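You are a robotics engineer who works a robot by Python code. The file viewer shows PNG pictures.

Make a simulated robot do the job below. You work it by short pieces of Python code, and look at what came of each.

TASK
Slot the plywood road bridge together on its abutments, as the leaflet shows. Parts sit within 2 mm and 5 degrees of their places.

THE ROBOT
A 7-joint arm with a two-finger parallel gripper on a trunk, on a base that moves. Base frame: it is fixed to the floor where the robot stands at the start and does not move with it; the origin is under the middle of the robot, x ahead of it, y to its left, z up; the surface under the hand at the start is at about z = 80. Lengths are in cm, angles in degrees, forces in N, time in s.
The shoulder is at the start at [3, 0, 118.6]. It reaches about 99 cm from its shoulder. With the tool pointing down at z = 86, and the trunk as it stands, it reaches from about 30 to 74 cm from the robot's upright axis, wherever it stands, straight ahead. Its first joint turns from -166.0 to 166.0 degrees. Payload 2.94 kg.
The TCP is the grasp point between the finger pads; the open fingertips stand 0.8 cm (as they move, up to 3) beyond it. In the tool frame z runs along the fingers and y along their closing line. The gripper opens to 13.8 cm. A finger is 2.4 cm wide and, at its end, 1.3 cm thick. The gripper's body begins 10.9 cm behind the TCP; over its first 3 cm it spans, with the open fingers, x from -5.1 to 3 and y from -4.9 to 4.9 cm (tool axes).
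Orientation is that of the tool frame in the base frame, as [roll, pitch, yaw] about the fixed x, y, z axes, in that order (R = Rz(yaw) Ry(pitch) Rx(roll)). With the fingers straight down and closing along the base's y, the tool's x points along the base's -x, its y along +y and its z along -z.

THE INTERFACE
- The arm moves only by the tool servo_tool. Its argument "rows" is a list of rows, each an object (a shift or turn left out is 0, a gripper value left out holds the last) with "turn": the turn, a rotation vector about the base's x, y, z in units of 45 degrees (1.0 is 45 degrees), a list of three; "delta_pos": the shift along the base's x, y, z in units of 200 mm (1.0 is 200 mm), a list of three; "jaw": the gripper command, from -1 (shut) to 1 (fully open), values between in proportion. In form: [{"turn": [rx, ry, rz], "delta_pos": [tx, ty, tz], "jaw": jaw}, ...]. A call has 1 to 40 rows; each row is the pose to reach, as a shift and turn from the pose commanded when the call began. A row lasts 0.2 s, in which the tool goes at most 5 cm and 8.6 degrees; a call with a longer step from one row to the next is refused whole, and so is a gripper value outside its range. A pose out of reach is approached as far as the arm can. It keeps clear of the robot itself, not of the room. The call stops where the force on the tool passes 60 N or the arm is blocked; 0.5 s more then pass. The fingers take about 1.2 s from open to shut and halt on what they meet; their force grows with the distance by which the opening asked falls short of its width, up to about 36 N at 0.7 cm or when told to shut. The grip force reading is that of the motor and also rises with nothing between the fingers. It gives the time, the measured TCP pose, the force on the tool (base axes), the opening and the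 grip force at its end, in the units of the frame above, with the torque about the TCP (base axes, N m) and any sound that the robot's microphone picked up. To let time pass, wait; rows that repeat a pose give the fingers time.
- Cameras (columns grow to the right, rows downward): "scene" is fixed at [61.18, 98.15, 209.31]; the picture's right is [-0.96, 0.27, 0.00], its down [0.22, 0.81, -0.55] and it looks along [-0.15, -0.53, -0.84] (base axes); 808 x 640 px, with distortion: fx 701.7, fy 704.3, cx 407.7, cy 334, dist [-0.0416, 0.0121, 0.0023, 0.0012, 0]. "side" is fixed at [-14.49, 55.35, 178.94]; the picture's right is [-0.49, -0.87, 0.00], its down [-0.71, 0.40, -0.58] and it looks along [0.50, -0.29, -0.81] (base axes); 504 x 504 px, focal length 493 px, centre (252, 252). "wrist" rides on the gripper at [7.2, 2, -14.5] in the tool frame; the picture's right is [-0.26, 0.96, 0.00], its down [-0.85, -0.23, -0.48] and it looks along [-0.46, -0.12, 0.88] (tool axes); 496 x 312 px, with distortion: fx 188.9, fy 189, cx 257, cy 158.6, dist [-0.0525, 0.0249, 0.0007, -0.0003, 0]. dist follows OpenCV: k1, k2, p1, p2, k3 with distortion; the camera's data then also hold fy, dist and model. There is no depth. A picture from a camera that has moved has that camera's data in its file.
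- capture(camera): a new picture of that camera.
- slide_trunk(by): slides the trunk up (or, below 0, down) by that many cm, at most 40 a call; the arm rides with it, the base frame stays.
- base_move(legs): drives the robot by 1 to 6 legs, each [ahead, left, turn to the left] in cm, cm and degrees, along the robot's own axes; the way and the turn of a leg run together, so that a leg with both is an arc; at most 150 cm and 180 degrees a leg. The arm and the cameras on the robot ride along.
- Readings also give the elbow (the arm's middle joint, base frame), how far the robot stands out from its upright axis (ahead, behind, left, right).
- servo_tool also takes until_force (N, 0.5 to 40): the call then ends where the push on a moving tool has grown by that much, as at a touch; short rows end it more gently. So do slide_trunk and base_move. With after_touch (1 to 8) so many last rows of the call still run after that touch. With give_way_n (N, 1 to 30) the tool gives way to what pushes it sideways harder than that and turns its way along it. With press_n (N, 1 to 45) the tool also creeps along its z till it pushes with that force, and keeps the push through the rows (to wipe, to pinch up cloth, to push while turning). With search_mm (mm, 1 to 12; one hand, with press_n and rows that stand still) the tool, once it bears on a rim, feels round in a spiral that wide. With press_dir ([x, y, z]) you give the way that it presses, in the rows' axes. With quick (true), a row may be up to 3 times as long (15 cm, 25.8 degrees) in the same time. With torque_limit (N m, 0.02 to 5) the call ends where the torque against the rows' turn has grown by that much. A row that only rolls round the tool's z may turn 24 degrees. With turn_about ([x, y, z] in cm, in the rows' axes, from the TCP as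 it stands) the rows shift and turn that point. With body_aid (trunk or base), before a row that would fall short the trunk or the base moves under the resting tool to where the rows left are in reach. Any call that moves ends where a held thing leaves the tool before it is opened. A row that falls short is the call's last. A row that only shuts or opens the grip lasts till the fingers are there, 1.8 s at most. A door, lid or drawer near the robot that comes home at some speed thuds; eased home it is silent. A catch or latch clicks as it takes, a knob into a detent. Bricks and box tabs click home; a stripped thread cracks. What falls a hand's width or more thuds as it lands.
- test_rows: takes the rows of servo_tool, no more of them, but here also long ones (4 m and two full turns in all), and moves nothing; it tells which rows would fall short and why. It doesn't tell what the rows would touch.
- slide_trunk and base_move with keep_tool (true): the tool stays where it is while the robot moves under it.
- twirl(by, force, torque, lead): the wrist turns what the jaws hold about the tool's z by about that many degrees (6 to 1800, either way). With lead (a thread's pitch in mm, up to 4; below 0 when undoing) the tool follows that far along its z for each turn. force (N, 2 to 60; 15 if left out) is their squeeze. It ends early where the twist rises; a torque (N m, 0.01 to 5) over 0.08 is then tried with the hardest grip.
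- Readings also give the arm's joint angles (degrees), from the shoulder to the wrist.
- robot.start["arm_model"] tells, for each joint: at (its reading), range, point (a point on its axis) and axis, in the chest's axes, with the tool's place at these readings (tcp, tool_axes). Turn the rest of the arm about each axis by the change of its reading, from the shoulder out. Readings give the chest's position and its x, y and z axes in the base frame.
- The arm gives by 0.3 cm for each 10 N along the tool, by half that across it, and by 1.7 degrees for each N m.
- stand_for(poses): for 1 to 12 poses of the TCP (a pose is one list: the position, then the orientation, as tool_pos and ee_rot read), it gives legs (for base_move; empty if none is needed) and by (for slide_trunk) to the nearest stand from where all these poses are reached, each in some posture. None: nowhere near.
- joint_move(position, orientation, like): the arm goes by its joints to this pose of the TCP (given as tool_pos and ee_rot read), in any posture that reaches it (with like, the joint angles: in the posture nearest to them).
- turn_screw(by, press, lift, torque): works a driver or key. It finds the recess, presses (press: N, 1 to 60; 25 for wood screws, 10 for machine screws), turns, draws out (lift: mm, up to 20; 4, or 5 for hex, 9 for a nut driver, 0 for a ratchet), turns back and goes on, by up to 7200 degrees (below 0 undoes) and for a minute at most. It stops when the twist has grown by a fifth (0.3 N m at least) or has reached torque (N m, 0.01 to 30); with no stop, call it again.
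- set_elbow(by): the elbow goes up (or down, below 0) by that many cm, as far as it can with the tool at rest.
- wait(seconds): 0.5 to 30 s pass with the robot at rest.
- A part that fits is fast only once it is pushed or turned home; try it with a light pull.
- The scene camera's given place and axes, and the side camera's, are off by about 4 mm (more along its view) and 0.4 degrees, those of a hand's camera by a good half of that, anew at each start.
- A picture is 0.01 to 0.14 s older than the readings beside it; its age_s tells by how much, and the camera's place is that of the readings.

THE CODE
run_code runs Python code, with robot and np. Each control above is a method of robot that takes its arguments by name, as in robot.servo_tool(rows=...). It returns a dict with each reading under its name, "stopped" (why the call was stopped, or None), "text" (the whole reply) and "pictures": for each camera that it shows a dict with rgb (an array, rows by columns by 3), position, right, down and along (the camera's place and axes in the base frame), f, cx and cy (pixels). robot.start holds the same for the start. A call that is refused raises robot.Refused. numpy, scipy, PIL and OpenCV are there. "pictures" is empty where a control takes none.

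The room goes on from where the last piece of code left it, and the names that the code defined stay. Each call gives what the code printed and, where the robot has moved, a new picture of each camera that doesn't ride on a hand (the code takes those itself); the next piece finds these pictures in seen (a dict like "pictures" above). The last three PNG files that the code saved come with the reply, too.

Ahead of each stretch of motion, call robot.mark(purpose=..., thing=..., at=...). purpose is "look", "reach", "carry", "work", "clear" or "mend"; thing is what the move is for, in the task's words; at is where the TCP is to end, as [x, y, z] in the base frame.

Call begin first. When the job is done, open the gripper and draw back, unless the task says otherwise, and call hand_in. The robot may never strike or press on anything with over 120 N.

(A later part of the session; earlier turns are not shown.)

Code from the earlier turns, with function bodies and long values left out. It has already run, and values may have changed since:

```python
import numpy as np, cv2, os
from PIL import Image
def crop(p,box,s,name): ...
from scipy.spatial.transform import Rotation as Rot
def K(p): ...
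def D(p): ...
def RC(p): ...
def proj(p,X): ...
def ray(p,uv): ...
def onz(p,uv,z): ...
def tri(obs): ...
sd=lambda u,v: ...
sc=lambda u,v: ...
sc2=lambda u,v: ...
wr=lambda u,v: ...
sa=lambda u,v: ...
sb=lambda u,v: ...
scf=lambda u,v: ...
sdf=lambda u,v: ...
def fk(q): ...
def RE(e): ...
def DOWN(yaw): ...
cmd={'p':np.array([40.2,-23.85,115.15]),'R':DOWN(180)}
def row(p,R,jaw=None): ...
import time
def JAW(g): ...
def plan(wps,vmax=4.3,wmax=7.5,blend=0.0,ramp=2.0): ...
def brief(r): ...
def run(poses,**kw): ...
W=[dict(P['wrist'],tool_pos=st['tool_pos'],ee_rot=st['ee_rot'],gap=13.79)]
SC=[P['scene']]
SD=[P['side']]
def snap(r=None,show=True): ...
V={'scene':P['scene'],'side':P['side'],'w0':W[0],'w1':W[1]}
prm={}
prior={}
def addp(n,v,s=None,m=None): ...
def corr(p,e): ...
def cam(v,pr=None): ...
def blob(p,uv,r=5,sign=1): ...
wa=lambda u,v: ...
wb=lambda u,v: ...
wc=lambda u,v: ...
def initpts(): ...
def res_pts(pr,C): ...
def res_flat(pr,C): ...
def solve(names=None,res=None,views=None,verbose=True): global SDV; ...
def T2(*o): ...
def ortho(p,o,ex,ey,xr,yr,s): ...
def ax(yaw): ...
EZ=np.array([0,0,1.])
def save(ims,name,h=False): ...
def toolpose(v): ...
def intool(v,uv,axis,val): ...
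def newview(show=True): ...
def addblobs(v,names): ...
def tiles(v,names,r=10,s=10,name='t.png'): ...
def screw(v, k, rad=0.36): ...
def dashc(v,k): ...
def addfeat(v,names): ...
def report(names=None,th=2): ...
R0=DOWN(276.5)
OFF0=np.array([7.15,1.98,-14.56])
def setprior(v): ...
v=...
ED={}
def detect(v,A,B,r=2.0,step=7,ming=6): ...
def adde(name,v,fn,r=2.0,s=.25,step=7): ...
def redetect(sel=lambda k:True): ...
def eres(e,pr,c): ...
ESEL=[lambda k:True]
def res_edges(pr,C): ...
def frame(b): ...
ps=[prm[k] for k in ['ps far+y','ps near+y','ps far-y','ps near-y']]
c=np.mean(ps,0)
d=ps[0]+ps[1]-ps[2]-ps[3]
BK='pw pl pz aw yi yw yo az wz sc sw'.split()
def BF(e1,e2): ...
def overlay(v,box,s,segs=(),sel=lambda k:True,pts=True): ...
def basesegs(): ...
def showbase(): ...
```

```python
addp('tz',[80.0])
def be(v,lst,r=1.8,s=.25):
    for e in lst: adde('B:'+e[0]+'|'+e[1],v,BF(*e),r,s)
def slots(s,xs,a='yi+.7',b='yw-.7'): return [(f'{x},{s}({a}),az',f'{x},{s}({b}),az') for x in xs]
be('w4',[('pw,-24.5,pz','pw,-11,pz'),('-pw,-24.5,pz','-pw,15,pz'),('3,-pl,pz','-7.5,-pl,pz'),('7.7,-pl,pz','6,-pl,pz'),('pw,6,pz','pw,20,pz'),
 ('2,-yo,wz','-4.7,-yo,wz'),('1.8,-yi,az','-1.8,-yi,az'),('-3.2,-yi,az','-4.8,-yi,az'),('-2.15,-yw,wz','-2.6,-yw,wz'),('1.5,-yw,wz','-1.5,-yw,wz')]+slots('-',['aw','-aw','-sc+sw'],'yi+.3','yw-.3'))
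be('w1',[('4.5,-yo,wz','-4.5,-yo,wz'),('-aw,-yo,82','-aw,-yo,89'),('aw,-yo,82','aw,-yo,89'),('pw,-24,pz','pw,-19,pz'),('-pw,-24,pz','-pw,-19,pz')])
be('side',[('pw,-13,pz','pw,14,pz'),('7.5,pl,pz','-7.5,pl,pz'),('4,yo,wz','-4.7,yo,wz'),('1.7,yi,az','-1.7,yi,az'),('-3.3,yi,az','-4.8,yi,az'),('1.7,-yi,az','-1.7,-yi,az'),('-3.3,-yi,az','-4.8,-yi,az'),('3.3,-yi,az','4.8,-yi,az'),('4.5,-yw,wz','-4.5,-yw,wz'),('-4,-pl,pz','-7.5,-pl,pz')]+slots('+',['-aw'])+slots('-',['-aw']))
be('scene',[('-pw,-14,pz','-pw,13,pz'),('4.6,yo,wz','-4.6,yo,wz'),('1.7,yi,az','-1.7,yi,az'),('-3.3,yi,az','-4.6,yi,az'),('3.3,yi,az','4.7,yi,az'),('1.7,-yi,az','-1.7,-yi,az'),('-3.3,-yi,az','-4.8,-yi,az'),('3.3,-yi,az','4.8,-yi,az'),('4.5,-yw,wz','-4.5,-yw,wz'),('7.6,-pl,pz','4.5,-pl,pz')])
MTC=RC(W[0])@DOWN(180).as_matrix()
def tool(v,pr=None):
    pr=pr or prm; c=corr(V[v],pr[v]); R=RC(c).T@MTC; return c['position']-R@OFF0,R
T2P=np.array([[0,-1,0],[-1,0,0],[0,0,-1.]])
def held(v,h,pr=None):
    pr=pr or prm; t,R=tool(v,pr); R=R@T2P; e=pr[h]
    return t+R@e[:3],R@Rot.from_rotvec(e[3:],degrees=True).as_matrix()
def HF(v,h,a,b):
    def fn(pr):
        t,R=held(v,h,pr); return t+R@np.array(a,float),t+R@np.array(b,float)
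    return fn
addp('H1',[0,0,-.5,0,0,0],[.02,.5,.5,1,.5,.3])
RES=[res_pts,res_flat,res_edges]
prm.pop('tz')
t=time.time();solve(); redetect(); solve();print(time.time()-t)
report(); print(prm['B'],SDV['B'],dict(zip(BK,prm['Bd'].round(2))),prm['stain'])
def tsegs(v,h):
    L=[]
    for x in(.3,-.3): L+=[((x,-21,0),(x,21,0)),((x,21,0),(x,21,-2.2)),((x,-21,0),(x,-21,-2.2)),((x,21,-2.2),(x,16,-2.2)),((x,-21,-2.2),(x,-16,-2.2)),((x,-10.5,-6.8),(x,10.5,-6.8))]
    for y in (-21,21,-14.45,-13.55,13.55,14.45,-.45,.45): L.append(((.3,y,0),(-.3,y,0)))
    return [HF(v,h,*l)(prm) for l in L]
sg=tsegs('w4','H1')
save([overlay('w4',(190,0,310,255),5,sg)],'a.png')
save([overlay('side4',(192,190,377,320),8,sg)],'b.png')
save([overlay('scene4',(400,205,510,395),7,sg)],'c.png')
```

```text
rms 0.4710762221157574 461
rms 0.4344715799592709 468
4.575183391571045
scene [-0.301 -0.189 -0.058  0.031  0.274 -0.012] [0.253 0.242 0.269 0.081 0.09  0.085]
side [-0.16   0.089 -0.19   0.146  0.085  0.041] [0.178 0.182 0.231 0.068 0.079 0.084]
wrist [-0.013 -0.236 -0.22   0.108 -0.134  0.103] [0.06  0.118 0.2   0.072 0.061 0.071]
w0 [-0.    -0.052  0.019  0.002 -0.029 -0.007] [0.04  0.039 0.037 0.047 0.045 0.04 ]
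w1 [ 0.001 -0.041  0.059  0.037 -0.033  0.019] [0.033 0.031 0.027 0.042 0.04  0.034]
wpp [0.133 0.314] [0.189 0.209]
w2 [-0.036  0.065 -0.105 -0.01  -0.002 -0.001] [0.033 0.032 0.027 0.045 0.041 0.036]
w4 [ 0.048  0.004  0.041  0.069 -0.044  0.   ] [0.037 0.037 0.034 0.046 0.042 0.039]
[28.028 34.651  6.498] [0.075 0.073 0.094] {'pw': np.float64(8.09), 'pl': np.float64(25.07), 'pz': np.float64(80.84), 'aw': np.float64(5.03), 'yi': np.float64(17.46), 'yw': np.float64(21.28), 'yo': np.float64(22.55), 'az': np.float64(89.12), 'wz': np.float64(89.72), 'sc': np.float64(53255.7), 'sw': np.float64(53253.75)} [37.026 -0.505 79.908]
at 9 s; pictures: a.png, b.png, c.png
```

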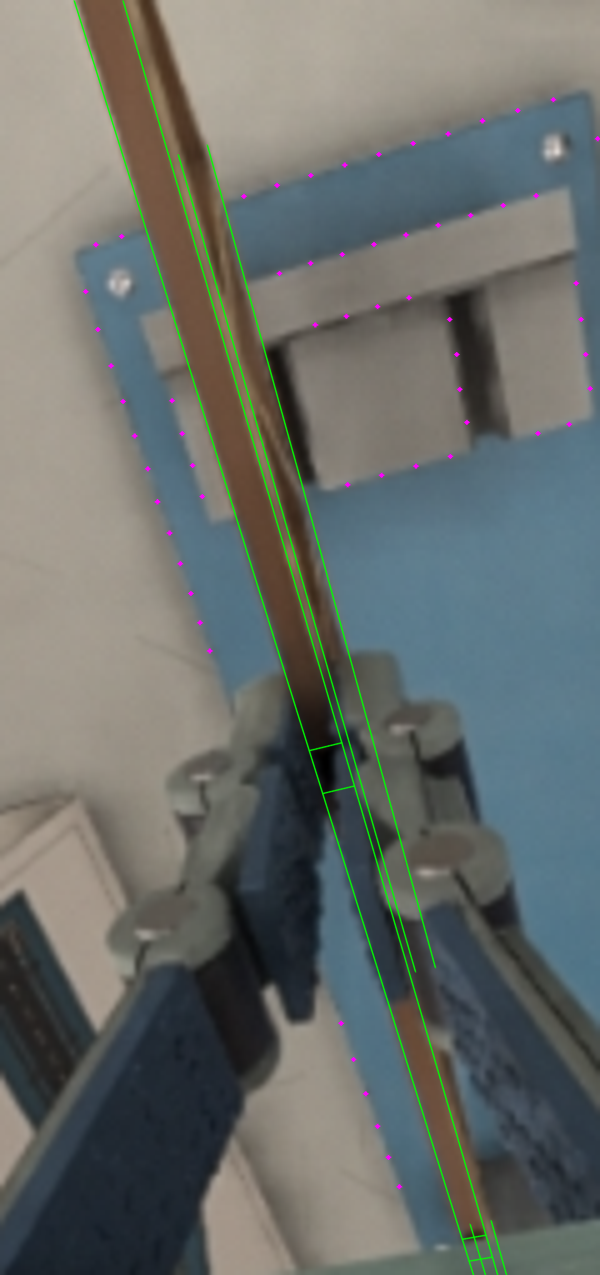

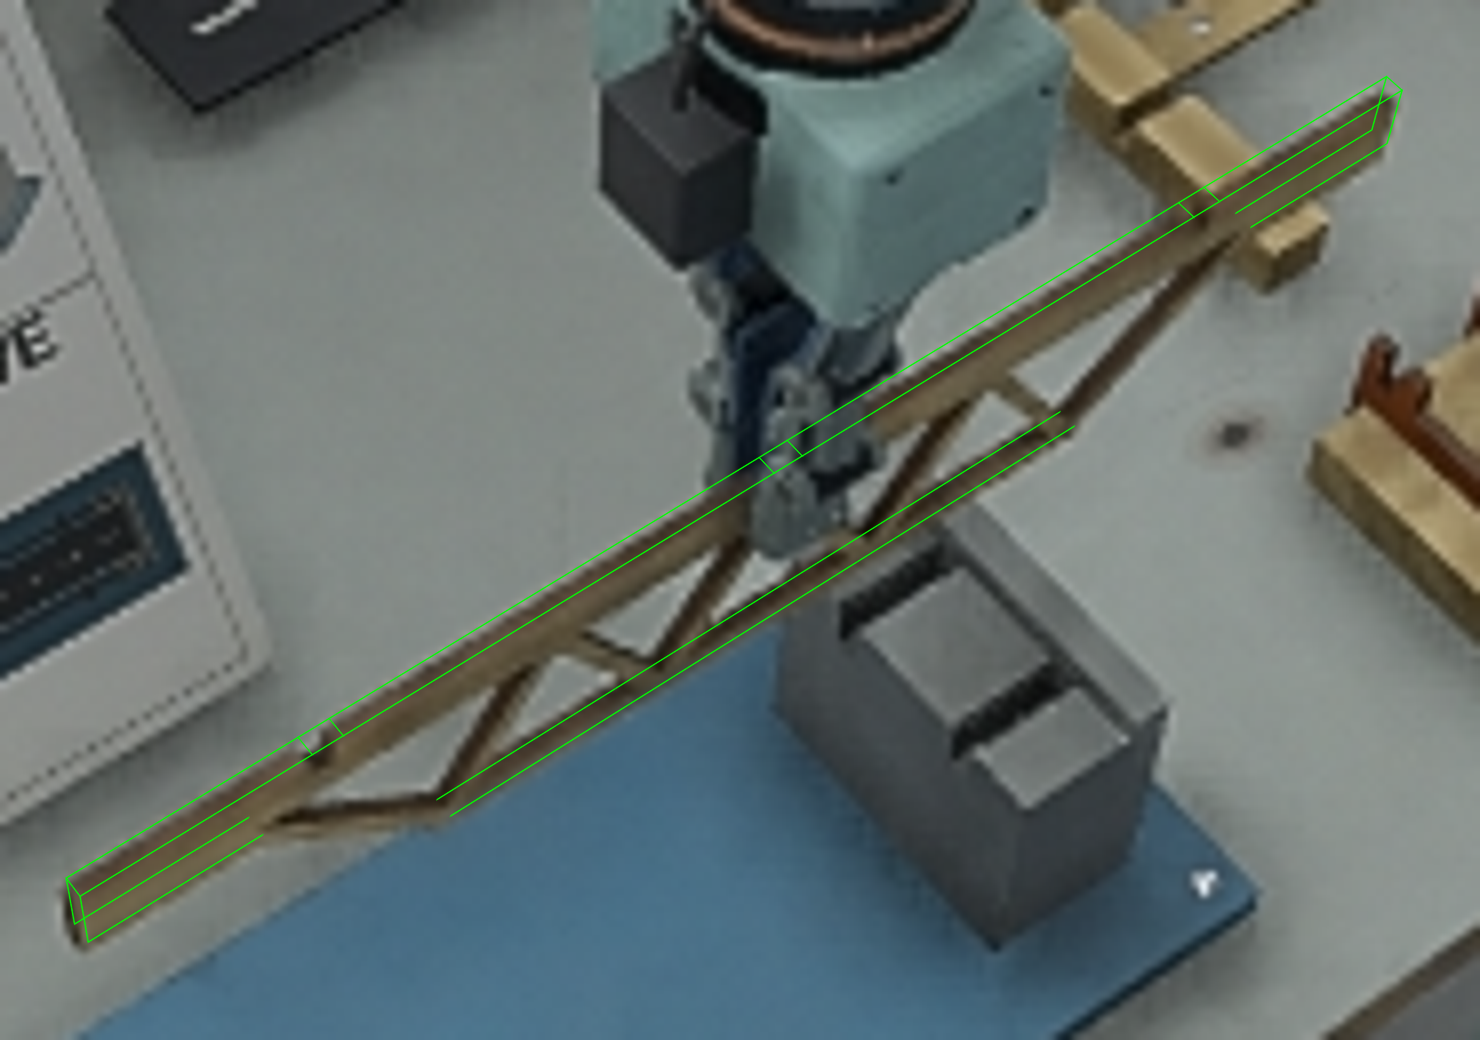

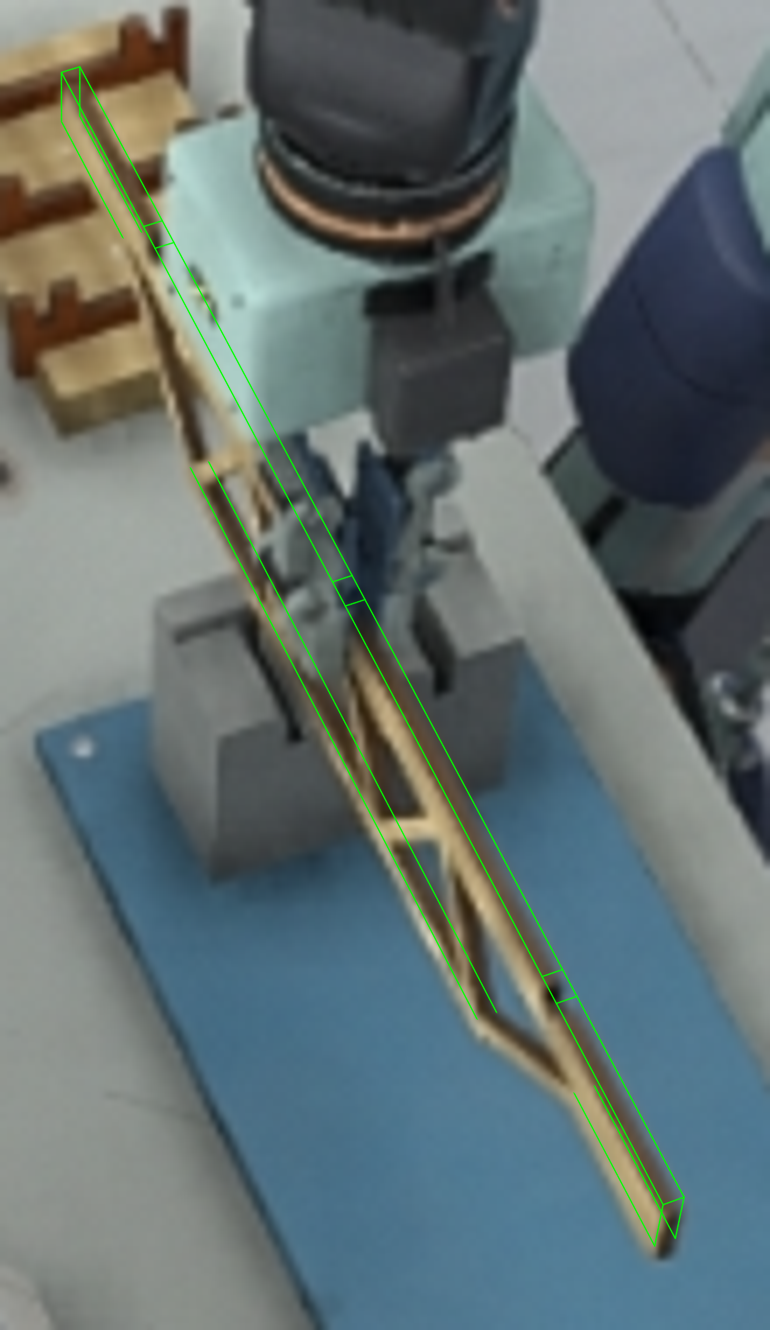

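```python
prm['Bd'][9:]=[2.4,.45]; prior['Bd']=(np.array([8,25,80.8,5,17.5,21.2,22.5,89,89.6,2.4,.45]),np.array([1,1,1,1,1,1,1,1,1,1,.05]))
addp('Td',[21,2.3,6.9],[.3,.3,.5])
def HE(v,h,e1,e2,dn='Td',keys='L h d'):
    code=compile(f'np.array([({e1}),({e2})],float)','','eval'); ks=keys.split()
    def fn(pr):
        t,R=held(v,h,pr); X=t+eval(code,dict(zip(ks,pr[dn]),np=np))@R.T; return X[0],X[1]
    return fn
def he(vw,v,h,lst,r=1.8,s=.25,**k):
    for e in lst: adde(h+':'+e[0]+'|'+e[1],vw,HE(v,h,*e,**k),r,s)
prm['H1'][2]=-.7
he('w4','w4','H1',[('.3,-11,0','.3,-2.5,0'),('.3,6,0','.3,12.5,0')])
he('side4','w4','H1',[('.3,3,0','.3,12.5,0'),('.3,15,0','.3,20.5,0'),('.3,-5,0','.3,-13,0'),('.3,-17,0','.3,-20.5,0'),('-.3,16.5,-h','-.3,20.5,-h'),('-.3,-18.5,-h','-.3,-20.7,-h'),('.3,L,-.3','.3,L,-2'),('-.3,-L,-.3','-.3,-L,-2'),('-.3,1,-d','-.3,10,-d')])
he('scene4','w4','H1',[('-.3,7,0','-.3,13,0'),('-.3,15,0','-.3,20.5,0'),('.3,16.5,-h','.3,20.5,-h'),('.3,5,-d','.3,10,-d'),('.2,L,-h','-.2,L,-h')])
be('side',slots('+',['sc-sw','-sc-sw'])+slots('-',['sc-sw','-sc-sw']),1.2,.5)
solve(); redetect(); solve()
report(); print(prm['B'],SDV['B'],prm['Bd'],prm['stain'],prm['H1'],SDV['H1'],prm['Td'])
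def erep(sel=lambda k:True):
    for k,e in ED.items():
        if sel(k): 
            r=eres(e,prm,cam(k[1])) if len(e['m']) else np.array([np.nan]); print(k,len(e['m']),r.mean().round(2),r.std().round(2))
erep()
sg=tsegs('w4','H1')
n_,l_=ax(prm['B'][2]); f=frame(prm['B'])
save([ortho(cam('w4'),f(0,0,prm['Bd'][7]),n_,l_,(-6,6),(-23.5,-16.5),100)],'a.png')
save([overlay('side4',(192,190,377,320),8,sg)],'b.png')
save([ortho(cam(v),f(0,-prm['Bd'][4],0),n_,EZ,(-6,6),(85,91),100) for v in ['side','scene']],'c.png')
```

```text
rms 0.4676096212708969 557
rms 0.4559727641547753 556
scene [-0.284 -0.183 -0.03   0.008  0.269  0.008] [0.22  0.221 0.253 0.074 0.08  0.082]
side [-0.193  0.019 -0.21   0.17   0.056  0.073] [0.168 0.155 0.216 0.06  0.075 0.08 ]
wrist [ 0.054 -0.225 -0.274  0.113 -0.128  0.125] [0.032 0.106 0.173 0.071 0.06  0.068]
w0 [-0.014 -0.057  0.017 -0.003 -0.022  0.002] [0.036 0.038 0.036 0.047 0.043 0.039]
w1 [ 0.    -0.033  0.06   0.042 -0.038  0.015] [0.033 0.031 0.027 0.041 0.04  0.033]
wpp [0.245 0.305] [0.176 0.209]
w2 [-0.041  0.078 -0.105 -0.004 -0.003 -0.009] [0.032 0.031 0.027 0.044 0.041 0.035]
w4 [ 0.047 -0.005  0.047  0.066 -0.04  -0.001] [0.036 0.036 0.034 0.045 0.042 0.037]
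[27.991 34.631  6.491] [0.063 0.071 0.089] [ 8.081 25.059 80.915  5.027 17.459 21.273 22.542 89.19  89.786  2.412  0.459] [36.995 -0.514 79.984] [ 0.006  0.177 -0.827  0.01   0.925 -0.151] [0.019 0.083 0.201 0.19  0.234 0.1  ] [21.008  2.347  6.377]
('B:pw,-24.5,pz|pw,-11,pz', 'w4') 12 0.06 0.1
('B:-pw,-24.5,pz|-pw,15,pz', 'w4') 28 -0.2 0.48
('B:3,-pl,pz|-7.5,-pl,pz', 'w4') 10 -0.0 0.12
('B:7.7,-pl,pz|6,-pl,pz', 'w4') 2 -0.08 0.02
('B:pw,6,pz|pw,20,pz', 'w4') 6 0.14 0.06
('B:2,-yo,wz|-4.7,-yo,wz', 'w4') 9 -0.02 0.05
('B:1.8,-yi,az|-1.8,-yi,az', 'w4') 4 0.01 0.03
('B:-3.2,-yi,az|-4.8,-yi,az', 'w4') 2 -0.05 0.07
('B:-2.15,-yw,wz|-2.6,-yw,wz', 'w4') 0 nan nan
('B:1.5,-yw,wz|-1.5,-yw,wz', 'w4') 4 0.05 0.04
('B:aw,-(yi+.3),az|aw,-(yw-.3),az', 'w4') 4 -0.01 0.08
('B:-aw,-(yi+.3),az|-aw,-(yw-.3),az', 'w4') 4 -0.08 0.08
('B:-sc+sw,-(yi+.3),az|-sc+sw,-(yw-.3),az', 'w4') 4 0.01 0.32
('B:4.5,-yo,wz|-4.5,-yo,wz', 'w1') 7 -0.08 0.07
('B:-aw,-yo,82|-aw,-yo,89', 'w1') 5 0.02 0.3
('B:aw,-yo,82|aw,-yo,89', 'w1') 4 0.16 0.03
('B:pw,-24,pz|pw,-19,pz', 'w1') 2 -0.88 0.03
('B:-pw,-24,pz|-pw,-19,pz', 'w1') 2 0.1 0.07
('B:pw,-13,pz|pw,14,pz', 'side') 17 -0.1 0.07
('B:7.5,pl,pz|-7.5,pl,pz', 'side') 10 0.07 0.07
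('B:4,yo,wz|-4.7,yo,wz', 'side') 6 -0.0 0.05
('B:1.7,yi,az|-1.7,yi,az', 'side') 2 0.04 0.07
('B:-3.3,yi,az|-4.8,yi,az', 'side') 1 0.01 0.0
('B:1.7,-yi,az|-1.7,-yi,az', 'side') 2 0.06 0.01
('B:-3.3,-yi,az|-4.8,-yi,az', 'side') 1 0.01 0.0
('B:3.3,-yi,az|4.8,-yi,az', 'side') 1 -0.05 0.0
('B:4.5,-yw,wz|-4.5,-yw,wz', 'side') 6 -0.03 0.04
('B:-4,-pl,pz|-7.5,-pl,pz', 'side') 2 0.11 0.01
('B:-aw,+(yi+.7),az|-aw,+(yw-.7),az', 'side') 2 0.0 0.0
('B:-aw,-(yi+.7),az|-aw,-(yw-.7),az', 'side') 1 -0.13 0.0
('B:-pw,-14,pz|-pw,13,pz', 'scene') 17 -0.01 0.09
('B:4.6,yo,wz|-4.6,yo,wz', 'scene') 7 -0.04 0.05
('B:1.7,yi,az|-1.7,yi,az', 'scene') 3 -0.04 0.04
('B:-3.3,yi,az|-4.6,yi,az', 'scene') 1 -0.06 0.0
('B:3.3,yi,az|4.7,yi,az', 'scene') 1 -0.01 0.0
('B:1.7,-yi,az|-1.7,-yi,az', 'scene') 2 0.0 0.04
('B:-3.3,-yi,az|-4.8,-yi,az', 'scene') 1 -0.12 0.0
('B:3.3,-yi,az|4.8,-yi,az', 'scene') 1 0.01 0.0
('B:4.5,-yw,wz|-4.5,-yw,wz', 'scene') 6 -0.08 0.04
('B:7.6,-pl,pz|4.5,-pl,pz', 'scene') 2 0.22 0.02
('H1:.3,-11,0|.3,-2.5,0', 'w4') 17 -0.07 0.06
('H1:.3,6,0|.3,12.5,0', 'w4') 6 0.01 0.07
('H1:.3,3,0|.3,12.5,0', 'side4') 7 0.04 0.02
('H1:.3,15,0|.3,20.5,0', 'side4') 4 0.02 0.02
('H1:.3,-5,0|.3,-13,0', 'side4') 5 -0.06 0.01
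('H1:.3,-17,0|.3,-20.5,0', 'side4') 2 -0.03 0.02
('H1:-.3,16.5,-h|-.3,20.5,-h', 'side4') 3 -0.11 0.03
('H1:-.3,-18.5,-h|-.3,-20.7,-h', 'side4') 1 0.06 0.0
('H1:.3,L,-.3|.3,L,-2', 'side4') 1 -0.0 0.0
('H1:-.3,-L,-.3|-.3,-L,-2', 'side4') 1 -0.01 0.0
('H1:-.3,1,-d|-.3,10,-d', 'side4') 6 0.06 0.46
('H1:-.3,7,0|-.3,13,0', 'scene4') 4 -0.01 0.04
('H1:-.3,15,0|-.3,20.5,0', 'scene4') 4 0.07 0.03
('H1:.3,16.5,-h|.3,20.5,-h', 'scene4') 3 -0.21 0.06
('H1:.3,5,-d|.3,10,-d', 'scene4') 3 0.29 0.35
('H1:.2,L,-h|-.2,L,-h', 'scene4') 1 -0.0 0.0
('B:sc-sw,+(yi+.7),az|sc-sw,+(yw-.7),az', 'side') 2 0.02 0.03
('B:-sc-sw,+(yi+.7),az|-sc-sw,+(yw-.7),az', 'side') 2 0.05 0.04
('B:sc-sw,-(yi+.7),az|sc-sw,-(yw-.7),az', 'side') 1 0.02 0.0
('B:-sc-sw,-(yi+.7),az|-sc-sw,-(yw-.7),az', 'side') 1 0.0 0.0
at 9 s; pictures: a.png, b.png, c.png
```

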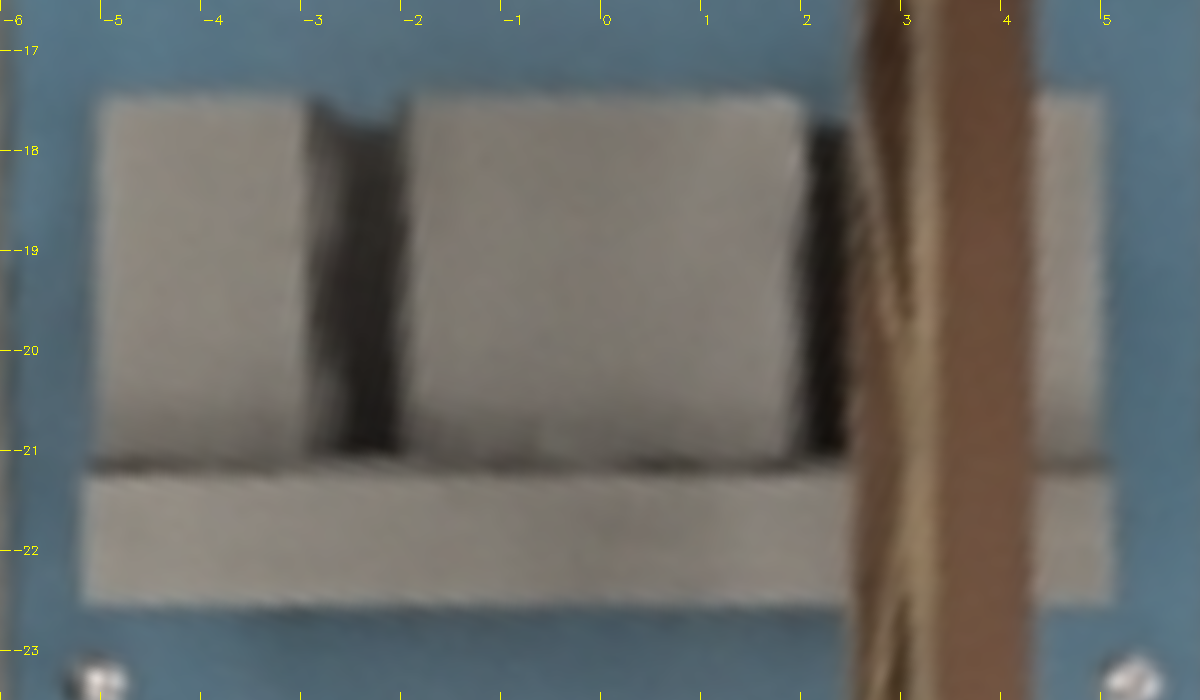

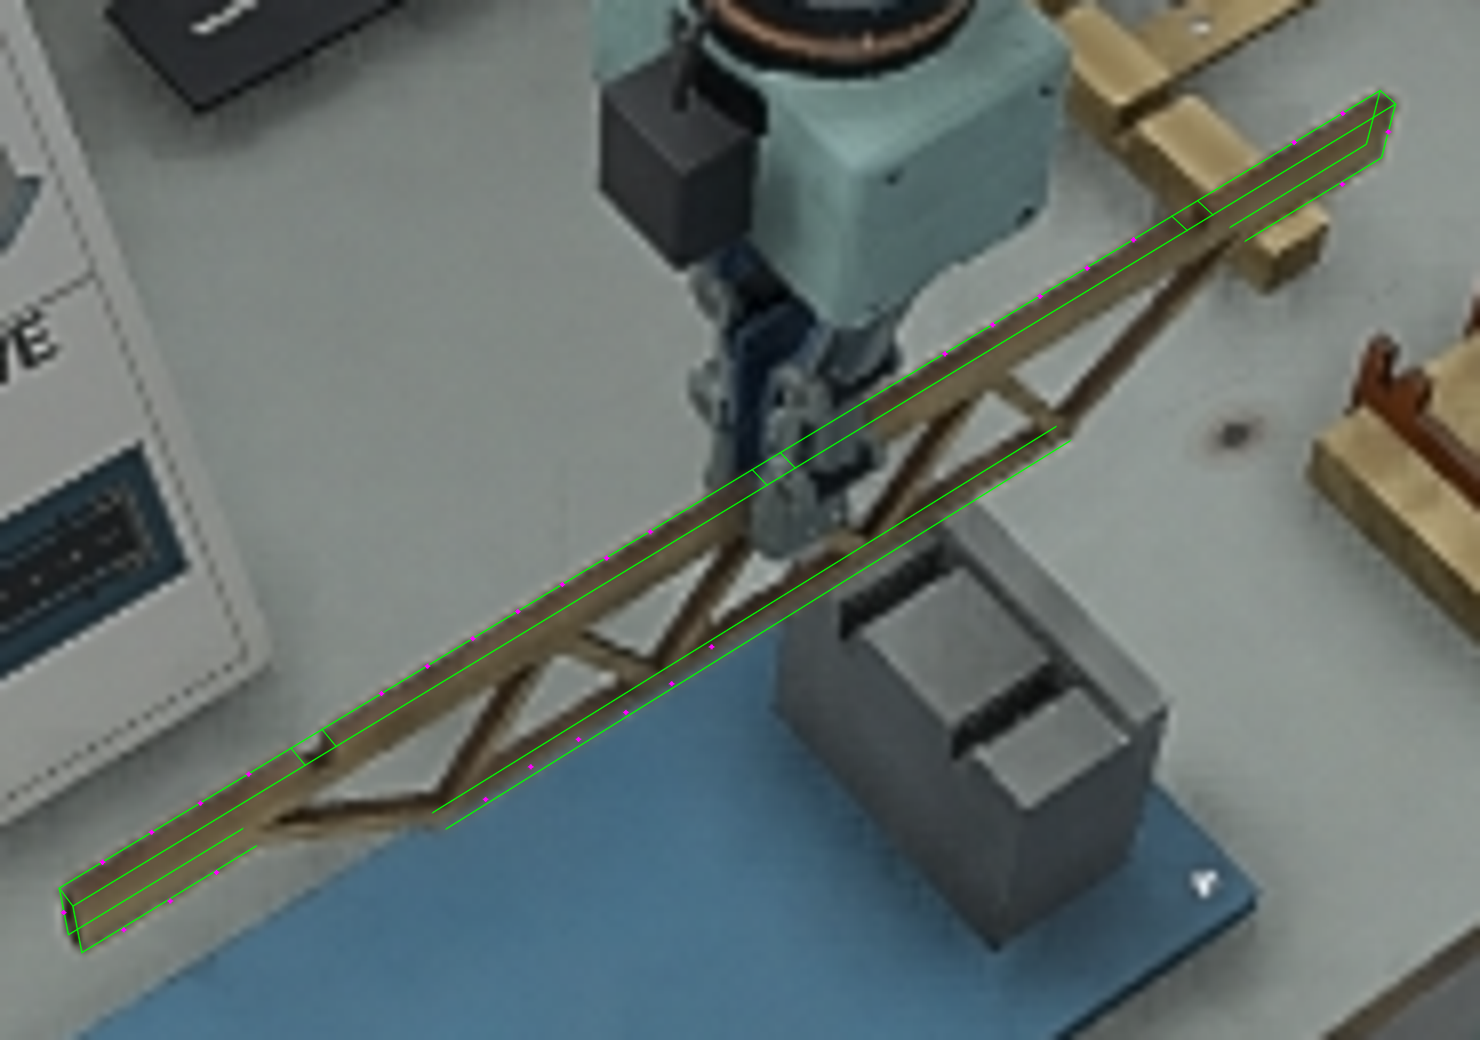

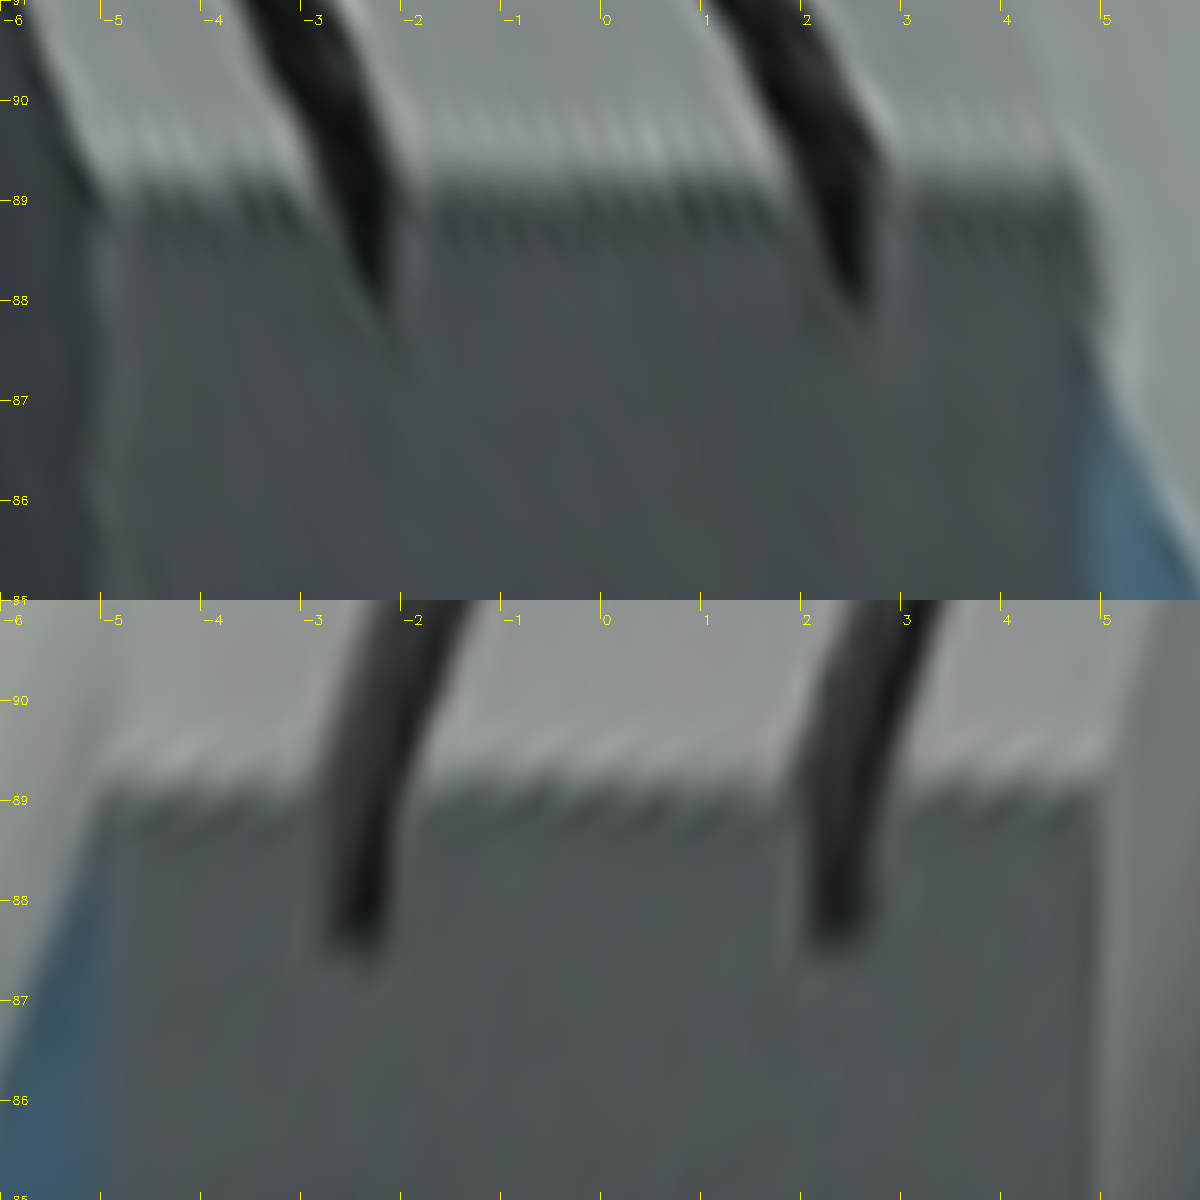

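```python
for k in [('B:pw,-24,pz|pw,-19,pz','w1'),('B:-2.15,-yw,wz|-2.6,-yw,wz','w4'),('H1:-.3,1,-d|-.3,10,-d','side4'),('H1:.3,5,-d|.3,10,-d','scene4')]: ED.pop(k)
e=ED[('B:-pw,-24.5,pz|-pw,15,pz','w4')]; print(eres(e,prm,cam('w4')))
he('w2','w2','H1',[('-.35,.46,0','0,.46,0'),('-.35,-.46,0','0,-.46,0')],2.5,.4)
solve(); print(prm['B'],prm['H1'],SDV['H1']); erep(lambda k:k[1]=='w2')
def target(h,pos,yaw,roll=True):
    e=prm[h].copy()
    if not roll: e[4]=0
    Rp=Rot.from_euler('z',yaw,degrees=True).as_matrix(); Rh=Rp@Rot.from_rotvec(e[3:],degrees=True).as_matrix().T
    return np.array(pos)-Rh@e[:3],Rot.from_matrix(Rh@T2P.T)
f=frame(prm['B'])
pt,Rt=target('H1',f(2.4,0,89.8),prm['B'][2],False); print(pt,Rt.as_euler('xyz',degrees=True))
n_,l_=ax(prm['B'][2])
r=run(plan([(pt-l_*5+EZ*8,Rt),(pt+EZ*3.2,Rt)],vmax=3.5,blend=0.8))
v=newview(); setprior(v)
```

```text
[ 0.029 -0.067 -0.089  0.131 -0.166 -0.93  -0.86  -0.837 -1.09  -1.158 -1.17  -0.924  0.237  0.174  0.062 -0.226  0.054  0.133 -0.151  0.003  0.329  0.071
  0.119  0.001  0.185  0.02   0.357  0.12 ]
rms 0.3683192120120767 547
[28.005 34.631  6.479] [ 0.004  0.264 -0.742 -0.103  0.037 -0.19 ] [0.019 0.061 0.196 0.171 0.401 0.095]
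('H1:-.35,.46,0|0,.46,0', 'w2') 1 0.25 0.0
('H1:-.35,-.46,0|0,-.46,0', 'w2') 1 0.09 0.0
[30.417 34.638 90.541] [-180.       0.103  -83.332]
{'stopped': None, 'clock': 11.2, 'tool_pos': [30.52, 34.47, 93.56], 'ee_rot': [-179.9, 0.1, -83.6], 'wrist_force': [0.2, -0.6, -0.4], 'wrist_torque': [0.01, -0.04, 0.04], 'finger_gap': 0.56, 'finger_force': 35.4, 'joint angles': [-28.8, 34.0, 27.6, 114.5, -25.4, 37.2, -23.5], 'chest position': [0.0, -0.04, 118.56]}
    ["joints allow a turn about the tool's z of: [270.0, -180.0]"]
snap 5 [ 29.38  27.16 108.24] [-0.988  0.154 -0.001] [0.135 0.867 0.479] [ 0.075  0.473 -0.878]
w5 tool from cam [-179.904    0.095  -83.681] offset [  7.116   1.913 -14.695]
at 11 s; pictures: scene, side, w.png
```

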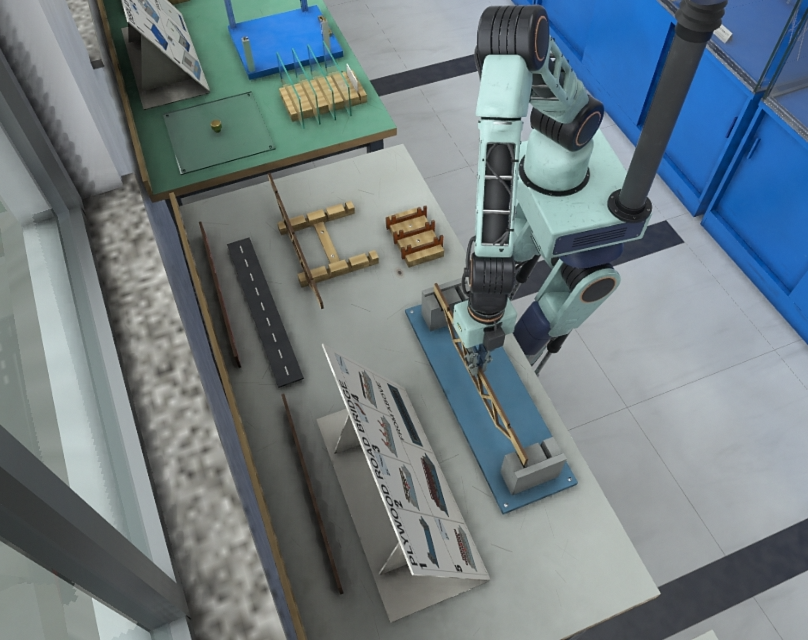

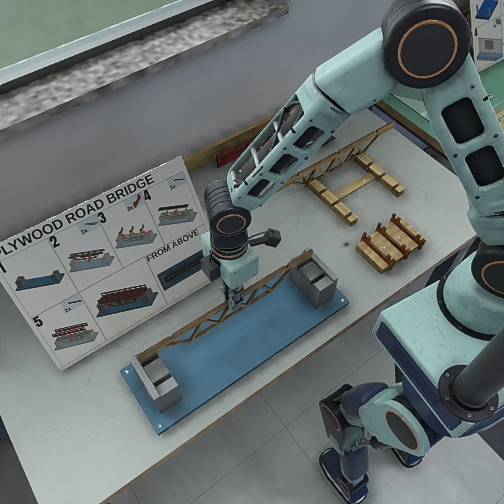

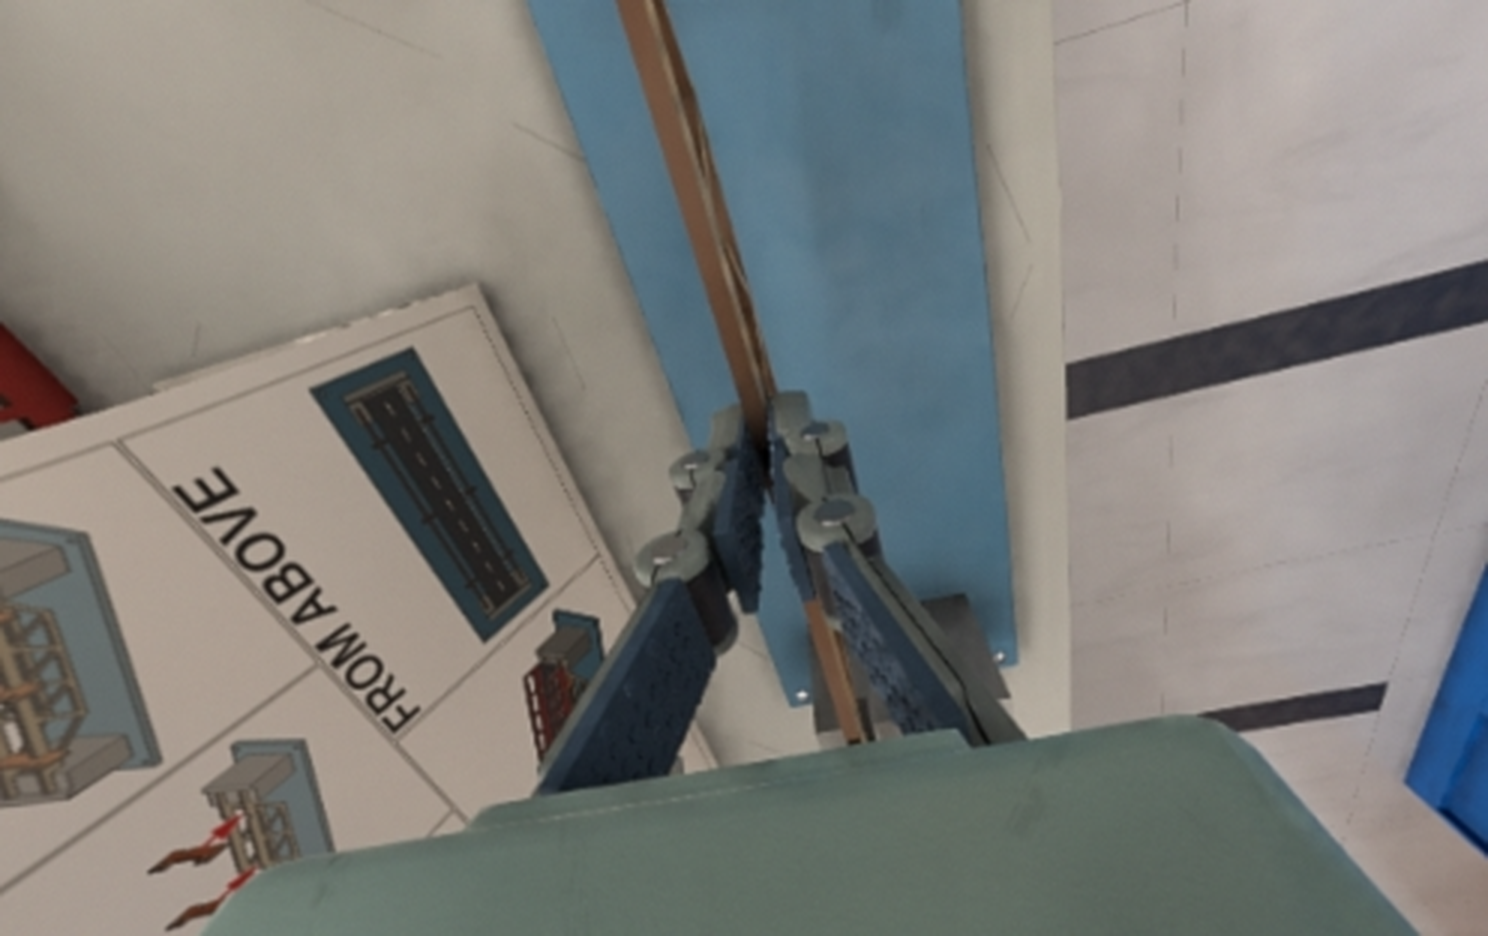

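```python
V['scene5']=SC[5];V['side5']=SD[5]
e=ED[('B:-pw,-24.5,pz|-pw,15,pz','w4')]; e['m']=e['m'][np.abs(eres(e,prm,cam('w4')))<.6]
be('w5',[('pw,-11,pz','pw,3,pz'),('-pw,-10,pz','-pw,23,pz'),('pw,17,pz','pw,24,pz'),('-aw,yi,82','-aw,yi,88.5'),('aw,yi,84','aw,yi,88.5'),('4.8,yi,az','3.6,yi,az')])
addfeat('w5',['ps far+y'])
he('w5','w5','H1',[('.3,-11,0','.3,-2.5,0'),('.3,6,0','.3,12.5,0')])
he('side5','w5','H1',[('.3,3,0','.3,12.5,0'),('.3,15,0','.3,20.5,0'),('.3,-5,0','.3,-13,0'),('.3,-15,0','.3,-20.5,0'),('.3,L,-.3','.3,L,-2'),('-.3,-L,-.3','-.3,-L,-2')])
he('scene5','w5','H1',[('-.3,5,0','-.3,13,0'),('-.3,15,0','-.3,17,0'),('.3,16.5,-h','.3,20.5,-h'),('.3,-16.5,-h','.3,-20.5,-h')])
solve(); report(); print(prm['B'],SDV['B'],prm['Bd'],prm['stain'],prm['H1'],SDV['H1'],prm['Td'])
erep(lambda k:k[1][-1]=='5')
def inB(X):
    n,l=ax(prm['B'][2]); d=np.array(X)-np.r_[prm['B'][:2],0]; return np.array([d@n,d@l,d[2]])
t,R=held('w5','H1'); print('ends',inB(t+R@[0,21,-2.4]),inB(t+R@[0,-21,-2.4]),'tool',tool('w5')[0],Rot.from_matrix(tool('w5')[1]).as_euler('xyz',degrees=True),cmd['p'])
sg=tsegs('w5','H1')+basesegs()
save([overlay('side5',(122,340,172,390),14,sg),overlay('side5',(280,238,330,288),14,sg)],'b.png',True)
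save([overlay('scene5',(495,432,545,482),14,sg),overlay('scene5',(415,275,465,325),14,sg)],'c.png',True)
crop(V['w5'],(90,105,200,225),10,'a.png')
```

```text
rms 0.4497103149297447 660
scene [ 0.017 -0.124  0.053 -0.024  0.361  0.084] [0.194 0.214 0.228 0.073 0.072 0.064]
side [-0.283 -0.004 -0.153  0.197  0.002  0.183] [0.138 0.149 0.198 0.054 0.064 0.062]
wrist [ 0.036 -0.212 -0.241  0.078 -0.182  0.17 ] [0.029 0.104 0.172 0.064 0.055 0.055]
w0 [-0.012 -0.056  0.022 -0.004 -0.02   0.014] [0.036 0.038 0.036 0.046 0.043 0.038]
w1 [-0.003 -0.028  0.051  0.05  -0.048  0.009] [0.033 0.03  0.026 0.041 0.04  0.033]
wpp [0.246 0.255] [0.17  0.206]
w2 [-0.035  0.085 -0.122  0.002 -0.012 -0.013] [0.032 0.03  0.026 0.044 0.041 0.035]
w4 [ 0.082 -0.043  0.037  0.072 -0.03   0.015] [0.028 0.031 0.028 0.042 0.038 0.034]
w5 [-0.009 -0.032  0.079 -0.018 -0.006  0.019] [0.033 0.033 0.032 0.043 0.044 0.038]
[27.936 34.606  6.565] [0.043 0.062 0.064] [ 8.028 25.033 81.04   5.025 17.455 21.267 22.534 89.191 89.79   2.402  0.454] [36.981 -0.523 80.   ] [ 0.005  0.279 -0.769  0.086 -0.065 -0.034] [0.019 0.058 0.194 0.111 0.353 0.067] [20.993  2.372  6.9  ]
('B:pw,-11,pz|pw,3,pz', 'w5') 15 0.01 0.24
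('B:-pw,-10,pz|-pw,23,pz', 'w5') 28 -0.16 0.51
('B:pw,17,pz|pw,24,pz', 'w5') 4 0.02 0.03
('B:-aw,yi,82|-aw,yi,88.5', 'w5') 4 0.08 0.18
('B:aw,yi,84|aw,yi,88.5', 'w5') 3 -0.57 0.96
('B:4.8,yi,az|3.6,yi,az', 'w5') 1 0.01 0.0
('H1:.3,-11,0|.3,-2.5,0', 'w5') 17 0.04 0.04
('H1:.3,6,0|.3,12.5,0', 'w5') 6 -0.17 0.07
('H1:.3,3,0|.3,12.5,0', 'side5') 7 0.07 0.01
('H1:.3,15,0|.3,20.5,0', 'side5') 4 0.06 0.04
('H1:.3,-5,0|.3,-13,0', 'side5') 5 -0.04 0.01
('H1:.3,-15,0|.3,-20.5,0', 'side5') 3 0.35 0.47
('H1:.3,L,-.3|.3,L,-2', 'side5') 1 -0.24 0.0
('H1:-.3,-L,-.3|-.3,-L,-2', 'side5') 1 0.14 0.0
('H1:-.3,5,0|-.3,13,0', 'scene5') 6 -0.13 0.04
('H1:-.3,15,0|-.3,17,0', 'scene5') 2 -0.06 0.01
('H1:.3,16.5,-h|.3,20.5,-h', 'scene5') 3 0.01 0.06
('H1:.3,-16.5,-h|.3,-20.5,-h', 'scene5') 2 0.23 0.05
ends [ 2.736 20.893 90.499] [  2.546 -21.106  90.38 ] tool [30.591 34.515 93.609] [-179.905    0.076  -83.661] [30.417 34.638 93.741]
at 11 s; pictures: b.png, c.png, a.png
```

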